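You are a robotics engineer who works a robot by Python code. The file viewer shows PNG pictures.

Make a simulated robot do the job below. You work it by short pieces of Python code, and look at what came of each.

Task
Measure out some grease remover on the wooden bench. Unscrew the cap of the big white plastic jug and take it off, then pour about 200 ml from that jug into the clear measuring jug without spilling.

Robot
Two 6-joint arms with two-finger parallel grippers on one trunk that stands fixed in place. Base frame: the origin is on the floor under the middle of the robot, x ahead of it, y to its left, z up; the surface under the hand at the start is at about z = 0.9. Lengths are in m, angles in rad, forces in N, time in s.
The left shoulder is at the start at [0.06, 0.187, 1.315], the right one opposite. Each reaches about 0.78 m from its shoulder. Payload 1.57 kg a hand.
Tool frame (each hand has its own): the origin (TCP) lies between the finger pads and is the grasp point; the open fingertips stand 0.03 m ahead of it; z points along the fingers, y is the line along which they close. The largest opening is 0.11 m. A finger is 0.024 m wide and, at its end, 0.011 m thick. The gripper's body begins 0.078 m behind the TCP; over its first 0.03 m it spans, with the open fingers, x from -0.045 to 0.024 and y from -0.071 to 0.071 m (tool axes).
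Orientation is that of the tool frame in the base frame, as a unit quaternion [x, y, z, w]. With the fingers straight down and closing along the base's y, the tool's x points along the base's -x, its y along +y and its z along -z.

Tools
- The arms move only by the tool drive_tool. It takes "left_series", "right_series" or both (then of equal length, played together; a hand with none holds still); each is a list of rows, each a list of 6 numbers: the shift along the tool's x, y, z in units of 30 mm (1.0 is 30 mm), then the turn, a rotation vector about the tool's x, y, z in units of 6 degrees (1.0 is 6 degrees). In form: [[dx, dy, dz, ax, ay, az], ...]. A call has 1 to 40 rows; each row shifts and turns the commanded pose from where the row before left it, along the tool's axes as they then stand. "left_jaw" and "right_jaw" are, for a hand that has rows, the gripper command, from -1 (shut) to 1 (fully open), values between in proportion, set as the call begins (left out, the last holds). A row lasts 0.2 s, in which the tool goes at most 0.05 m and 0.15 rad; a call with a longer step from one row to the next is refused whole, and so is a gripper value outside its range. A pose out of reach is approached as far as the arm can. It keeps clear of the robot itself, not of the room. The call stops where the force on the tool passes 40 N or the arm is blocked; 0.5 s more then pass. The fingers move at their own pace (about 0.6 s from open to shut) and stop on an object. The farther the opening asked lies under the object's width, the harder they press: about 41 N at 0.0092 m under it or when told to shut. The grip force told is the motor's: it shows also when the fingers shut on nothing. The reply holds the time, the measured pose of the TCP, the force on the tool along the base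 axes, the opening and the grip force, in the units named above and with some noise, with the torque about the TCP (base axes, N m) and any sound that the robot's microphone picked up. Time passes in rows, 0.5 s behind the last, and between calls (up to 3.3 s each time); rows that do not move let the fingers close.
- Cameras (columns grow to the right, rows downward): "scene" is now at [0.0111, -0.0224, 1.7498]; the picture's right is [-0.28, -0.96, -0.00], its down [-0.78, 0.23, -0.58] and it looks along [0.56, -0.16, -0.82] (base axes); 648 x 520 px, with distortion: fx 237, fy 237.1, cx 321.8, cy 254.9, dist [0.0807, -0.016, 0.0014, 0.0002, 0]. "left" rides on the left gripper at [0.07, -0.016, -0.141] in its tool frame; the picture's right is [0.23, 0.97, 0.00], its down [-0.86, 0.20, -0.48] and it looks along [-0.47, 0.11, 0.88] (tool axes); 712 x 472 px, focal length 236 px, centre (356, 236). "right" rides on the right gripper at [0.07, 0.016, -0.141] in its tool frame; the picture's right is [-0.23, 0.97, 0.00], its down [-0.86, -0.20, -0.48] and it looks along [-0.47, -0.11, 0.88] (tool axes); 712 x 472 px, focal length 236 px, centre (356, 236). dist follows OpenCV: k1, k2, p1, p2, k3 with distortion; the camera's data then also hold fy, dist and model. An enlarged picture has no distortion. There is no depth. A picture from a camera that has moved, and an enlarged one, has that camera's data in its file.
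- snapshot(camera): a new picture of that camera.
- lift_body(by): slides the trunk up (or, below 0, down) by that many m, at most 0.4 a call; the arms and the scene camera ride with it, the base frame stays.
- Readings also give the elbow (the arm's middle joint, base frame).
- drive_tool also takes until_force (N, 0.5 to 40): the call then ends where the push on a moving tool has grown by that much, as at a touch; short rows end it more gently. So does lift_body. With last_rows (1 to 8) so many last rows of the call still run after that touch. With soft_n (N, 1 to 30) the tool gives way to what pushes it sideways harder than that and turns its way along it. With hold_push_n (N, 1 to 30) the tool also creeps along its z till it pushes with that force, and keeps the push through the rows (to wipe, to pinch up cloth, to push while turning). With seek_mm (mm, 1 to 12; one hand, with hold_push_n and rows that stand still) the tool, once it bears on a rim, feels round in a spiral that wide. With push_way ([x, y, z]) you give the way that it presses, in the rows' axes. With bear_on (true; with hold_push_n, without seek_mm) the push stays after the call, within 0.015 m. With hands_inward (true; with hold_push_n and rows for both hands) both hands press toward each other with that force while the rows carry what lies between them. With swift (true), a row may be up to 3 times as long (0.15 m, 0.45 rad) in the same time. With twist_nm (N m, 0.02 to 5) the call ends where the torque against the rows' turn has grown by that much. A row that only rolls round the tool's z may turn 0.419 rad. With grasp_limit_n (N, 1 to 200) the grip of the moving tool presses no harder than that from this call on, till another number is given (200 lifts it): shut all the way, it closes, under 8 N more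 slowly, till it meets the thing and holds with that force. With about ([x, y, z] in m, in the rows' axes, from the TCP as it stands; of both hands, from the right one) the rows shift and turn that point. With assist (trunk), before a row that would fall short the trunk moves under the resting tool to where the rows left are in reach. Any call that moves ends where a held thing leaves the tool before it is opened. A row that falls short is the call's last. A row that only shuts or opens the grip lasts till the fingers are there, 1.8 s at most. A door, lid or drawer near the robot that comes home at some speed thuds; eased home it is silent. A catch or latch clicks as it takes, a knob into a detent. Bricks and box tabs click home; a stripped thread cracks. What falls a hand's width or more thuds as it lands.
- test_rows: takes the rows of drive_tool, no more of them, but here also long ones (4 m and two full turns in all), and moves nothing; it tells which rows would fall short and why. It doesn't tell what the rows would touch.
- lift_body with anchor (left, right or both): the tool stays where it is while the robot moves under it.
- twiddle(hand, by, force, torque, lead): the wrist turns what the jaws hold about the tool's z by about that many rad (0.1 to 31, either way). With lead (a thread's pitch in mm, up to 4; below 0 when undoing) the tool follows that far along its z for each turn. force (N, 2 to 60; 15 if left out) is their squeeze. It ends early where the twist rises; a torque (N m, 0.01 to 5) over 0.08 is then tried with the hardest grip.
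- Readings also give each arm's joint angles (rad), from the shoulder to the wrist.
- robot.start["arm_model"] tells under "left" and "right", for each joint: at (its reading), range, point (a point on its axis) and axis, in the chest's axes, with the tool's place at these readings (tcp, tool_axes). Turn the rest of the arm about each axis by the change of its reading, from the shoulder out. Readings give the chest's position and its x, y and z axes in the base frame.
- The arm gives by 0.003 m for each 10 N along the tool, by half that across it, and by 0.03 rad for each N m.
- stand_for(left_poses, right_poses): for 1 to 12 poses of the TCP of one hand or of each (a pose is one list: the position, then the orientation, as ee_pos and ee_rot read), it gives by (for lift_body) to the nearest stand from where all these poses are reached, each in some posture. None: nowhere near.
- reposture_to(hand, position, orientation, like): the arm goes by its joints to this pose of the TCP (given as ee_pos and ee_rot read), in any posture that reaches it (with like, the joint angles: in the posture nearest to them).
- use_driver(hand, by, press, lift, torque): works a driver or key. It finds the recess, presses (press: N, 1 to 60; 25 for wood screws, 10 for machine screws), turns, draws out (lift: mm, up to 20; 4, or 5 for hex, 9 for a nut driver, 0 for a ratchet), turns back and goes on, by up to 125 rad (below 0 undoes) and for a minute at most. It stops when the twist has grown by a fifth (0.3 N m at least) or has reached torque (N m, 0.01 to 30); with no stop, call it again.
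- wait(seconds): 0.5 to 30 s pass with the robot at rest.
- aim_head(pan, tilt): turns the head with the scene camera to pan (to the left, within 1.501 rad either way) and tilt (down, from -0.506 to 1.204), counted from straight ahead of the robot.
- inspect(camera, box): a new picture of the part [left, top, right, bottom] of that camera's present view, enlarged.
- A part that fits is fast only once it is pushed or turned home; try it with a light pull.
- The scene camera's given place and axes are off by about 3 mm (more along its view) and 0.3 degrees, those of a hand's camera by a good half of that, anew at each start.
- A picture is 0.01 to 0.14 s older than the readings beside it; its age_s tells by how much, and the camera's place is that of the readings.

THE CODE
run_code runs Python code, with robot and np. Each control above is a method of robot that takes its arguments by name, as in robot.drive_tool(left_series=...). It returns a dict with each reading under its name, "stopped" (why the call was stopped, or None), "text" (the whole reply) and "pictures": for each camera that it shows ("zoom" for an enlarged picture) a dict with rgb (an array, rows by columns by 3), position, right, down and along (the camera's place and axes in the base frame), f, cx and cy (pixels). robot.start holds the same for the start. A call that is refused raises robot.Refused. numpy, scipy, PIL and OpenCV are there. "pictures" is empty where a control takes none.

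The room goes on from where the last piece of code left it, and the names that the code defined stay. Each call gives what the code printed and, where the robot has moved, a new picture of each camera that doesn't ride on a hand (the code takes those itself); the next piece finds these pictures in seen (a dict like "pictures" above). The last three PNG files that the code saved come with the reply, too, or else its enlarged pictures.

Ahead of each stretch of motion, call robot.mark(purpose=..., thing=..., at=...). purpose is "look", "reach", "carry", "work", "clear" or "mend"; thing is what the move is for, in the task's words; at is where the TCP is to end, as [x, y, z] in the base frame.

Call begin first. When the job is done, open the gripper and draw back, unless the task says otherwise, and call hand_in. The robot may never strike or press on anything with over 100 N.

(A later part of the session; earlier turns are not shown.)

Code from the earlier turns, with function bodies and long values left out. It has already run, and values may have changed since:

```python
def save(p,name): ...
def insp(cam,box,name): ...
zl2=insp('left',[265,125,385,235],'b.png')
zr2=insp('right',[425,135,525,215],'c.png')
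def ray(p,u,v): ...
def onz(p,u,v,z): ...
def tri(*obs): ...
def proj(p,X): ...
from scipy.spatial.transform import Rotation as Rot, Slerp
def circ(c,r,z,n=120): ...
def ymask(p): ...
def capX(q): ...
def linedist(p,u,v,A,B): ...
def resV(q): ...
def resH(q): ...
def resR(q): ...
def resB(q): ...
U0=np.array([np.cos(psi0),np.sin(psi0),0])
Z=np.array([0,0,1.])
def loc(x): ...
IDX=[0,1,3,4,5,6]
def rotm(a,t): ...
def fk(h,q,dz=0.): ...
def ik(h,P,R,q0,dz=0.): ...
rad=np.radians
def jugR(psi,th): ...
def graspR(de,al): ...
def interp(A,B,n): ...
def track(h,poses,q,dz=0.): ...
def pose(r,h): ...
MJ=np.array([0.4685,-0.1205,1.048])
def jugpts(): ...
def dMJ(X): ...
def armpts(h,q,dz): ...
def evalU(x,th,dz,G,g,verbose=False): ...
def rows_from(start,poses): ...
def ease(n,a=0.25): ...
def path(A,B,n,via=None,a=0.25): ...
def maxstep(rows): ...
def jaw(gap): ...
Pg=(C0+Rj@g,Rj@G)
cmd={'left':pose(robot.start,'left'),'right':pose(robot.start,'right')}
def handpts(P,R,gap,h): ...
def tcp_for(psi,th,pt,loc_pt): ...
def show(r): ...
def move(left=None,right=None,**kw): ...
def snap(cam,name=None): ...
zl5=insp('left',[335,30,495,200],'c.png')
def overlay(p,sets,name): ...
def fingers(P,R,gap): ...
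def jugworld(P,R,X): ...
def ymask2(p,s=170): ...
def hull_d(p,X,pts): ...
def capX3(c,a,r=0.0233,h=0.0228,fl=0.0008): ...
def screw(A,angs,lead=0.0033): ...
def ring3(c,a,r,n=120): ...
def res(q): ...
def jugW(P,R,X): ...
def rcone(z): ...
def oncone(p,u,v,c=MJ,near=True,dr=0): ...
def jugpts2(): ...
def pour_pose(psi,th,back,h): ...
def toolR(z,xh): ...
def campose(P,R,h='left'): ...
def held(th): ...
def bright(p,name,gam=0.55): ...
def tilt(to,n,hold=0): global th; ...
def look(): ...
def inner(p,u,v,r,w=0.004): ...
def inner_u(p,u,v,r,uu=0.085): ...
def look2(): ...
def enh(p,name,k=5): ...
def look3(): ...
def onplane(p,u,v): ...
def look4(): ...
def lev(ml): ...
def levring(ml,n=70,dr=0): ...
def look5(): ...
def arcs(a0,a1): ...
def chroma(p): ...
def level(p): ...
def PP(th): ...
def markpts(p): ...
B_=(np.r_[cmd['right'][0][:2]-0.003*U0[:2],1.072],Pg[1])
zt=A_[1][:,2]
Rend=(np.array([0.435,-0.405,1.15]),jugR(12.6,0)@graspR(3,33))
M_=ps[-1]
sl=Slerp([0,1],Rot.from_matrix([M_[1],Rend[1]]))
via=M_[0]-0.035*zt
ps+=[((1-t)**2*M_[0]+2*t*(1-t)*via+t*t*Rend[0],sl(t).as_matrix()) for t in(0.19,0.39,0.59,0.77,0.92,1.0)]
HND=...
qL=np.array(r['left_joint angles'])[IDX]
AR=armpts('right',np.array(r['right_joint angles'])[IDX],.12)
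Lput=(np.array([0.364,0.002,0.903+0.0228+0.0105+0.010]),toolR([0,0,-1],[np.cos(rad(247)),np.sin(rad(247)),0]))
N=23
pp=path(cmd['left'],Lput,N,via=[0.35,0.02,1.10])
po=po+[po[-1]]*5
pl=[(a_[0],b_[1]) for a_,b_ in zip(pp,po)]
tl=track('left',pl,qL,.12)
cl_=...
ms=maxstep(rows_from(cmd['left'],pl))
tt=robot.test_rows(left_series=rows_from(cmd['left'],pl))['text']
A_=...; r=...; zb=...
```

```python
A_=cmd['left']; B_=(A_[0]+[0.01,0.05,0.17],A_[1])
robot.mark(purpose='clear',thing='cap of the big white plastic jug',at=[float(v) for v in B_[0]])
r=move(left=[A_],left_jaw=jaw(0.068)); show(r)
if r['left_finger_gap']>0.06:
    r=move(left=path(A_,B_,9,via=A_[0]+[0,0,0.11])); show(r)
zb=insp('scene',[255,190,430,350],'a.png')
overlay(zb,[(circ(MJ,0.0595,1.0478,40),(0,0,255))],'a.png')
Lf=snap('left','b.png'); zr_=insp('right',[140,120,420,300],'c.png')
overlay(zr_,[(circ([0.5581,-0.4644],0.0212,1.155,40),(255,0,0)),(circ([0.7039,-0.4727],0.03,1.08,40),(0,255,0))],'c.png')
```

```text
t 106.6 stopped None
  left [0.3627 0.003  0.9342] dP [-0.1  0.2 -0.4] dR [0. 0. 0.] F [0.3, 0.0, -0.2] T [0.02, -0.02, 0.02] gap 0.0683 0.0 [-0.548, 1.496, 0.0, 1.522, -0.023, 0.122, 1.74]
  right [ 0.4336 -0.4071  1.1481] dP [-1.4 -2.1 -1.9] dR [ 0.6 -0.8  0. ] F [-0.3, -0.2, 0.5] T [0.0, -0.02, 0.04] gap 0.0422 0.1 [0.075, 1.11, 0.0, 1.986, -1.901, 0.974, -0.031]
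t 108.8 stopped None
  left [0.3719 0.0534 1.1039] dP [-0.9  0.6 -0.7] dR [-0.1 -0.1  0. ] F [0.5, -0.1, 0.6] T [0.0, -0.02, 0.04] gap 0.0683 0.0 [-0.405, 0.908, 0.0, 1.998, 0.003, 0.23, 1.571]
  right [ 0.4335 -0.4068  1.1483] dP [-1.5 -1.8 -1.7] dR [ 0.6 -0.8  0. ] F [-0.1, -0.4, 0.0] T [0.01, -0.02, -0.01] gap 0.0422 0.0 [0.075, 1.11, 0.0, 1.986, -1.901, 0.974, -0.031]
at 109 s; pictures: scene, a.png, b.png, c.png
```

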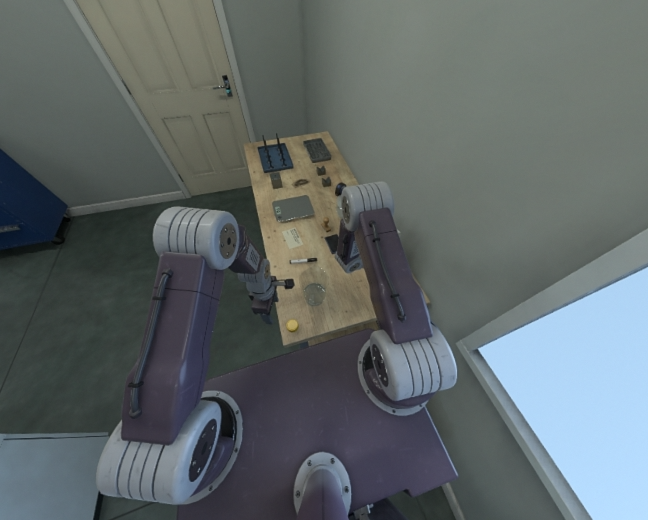

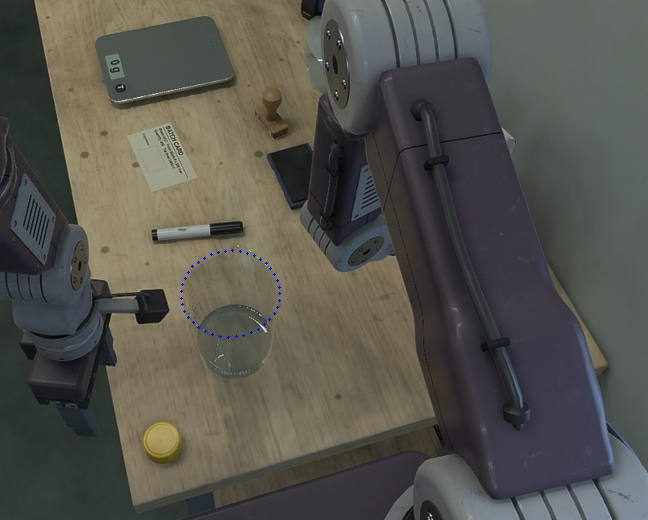

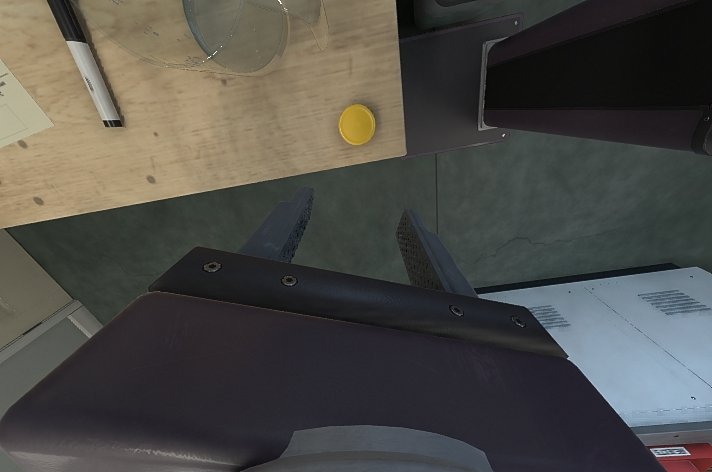

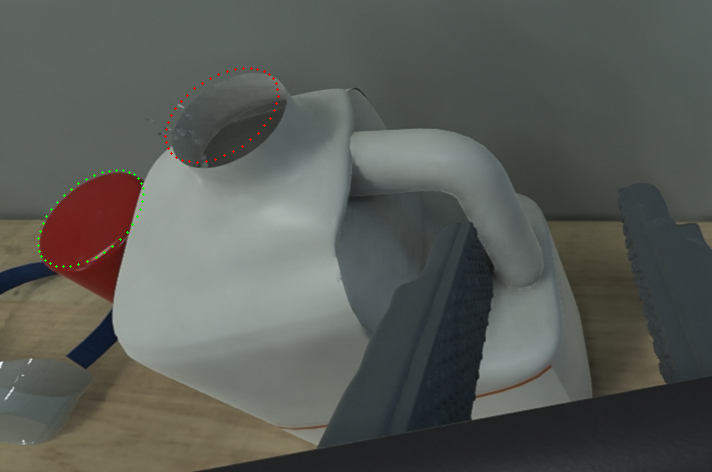

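```python
A_=cmd['right']; B_=(np.array([0.385,-0.395,1.22]),jugR(12.6,0)@graspR(3,42))
ps=path(A_,B_,6); tt=robot.test_rows(right_series=rows_from(A_,ps))['text']; print(tt)
if 'every row' in tt:
    robot.mark(purpose='clear',thing='big white plastic jug',at=[float(v) for v in B_[0]])
    r=move(right=ps,right_jaw=jaw(0.09)); show(r)
snap('right','a.png'); zb=insp('scene',[275,245,365,335],'b.png')
```

```text
every row is in reach
t 111.3 stopped None
  left [0.3725 0.0538 1.1041] dP [-0.3  1.  -0.5] dR [-0.1 -0.1  0. ] F [-0.1, 0.3, 0.4] T [0.01, 0.0, -0.01] gap 0.0683 0.1 [-0.407, 0.909, 0.0, 1.997, 0.0, 0.232, 1.576]
  right [ 0.3824 -0.3973  1.2177] dP [-2.6 -2.3 -2.3] dR [ 0.3 -0.7  0.1] F [-0.8, -0.1, -0.8] T [0.03, 0.01, -0.03] gap 0.0898 0.0 [0.131, 0.723, 0.0, 2.32, -1.902, 0.799, -0.106]
at 111 s; pictures: scene, a.png, b.png
```

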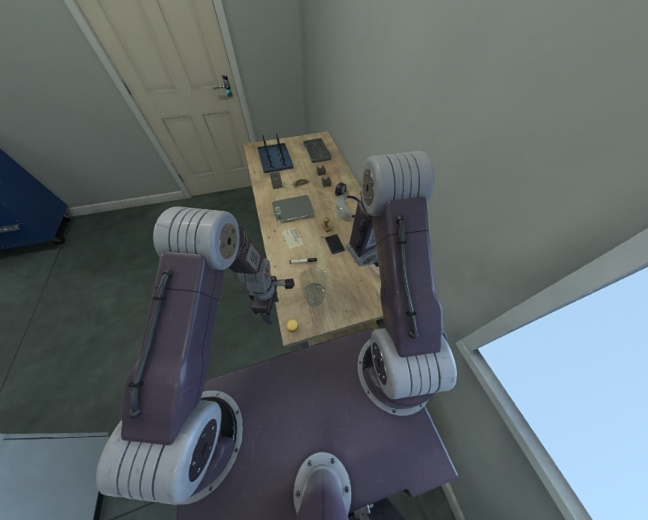

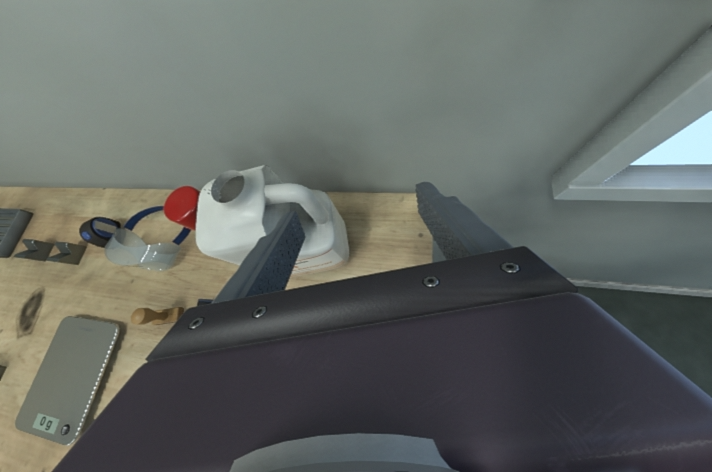

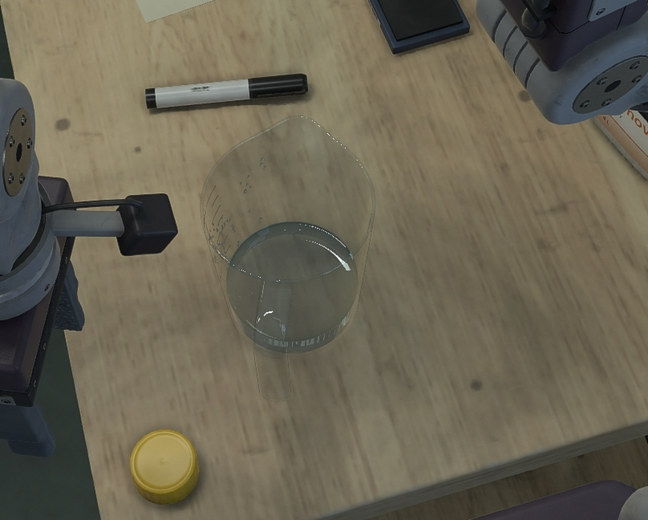

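Request:
hand_in()

```text
Handed in.
```

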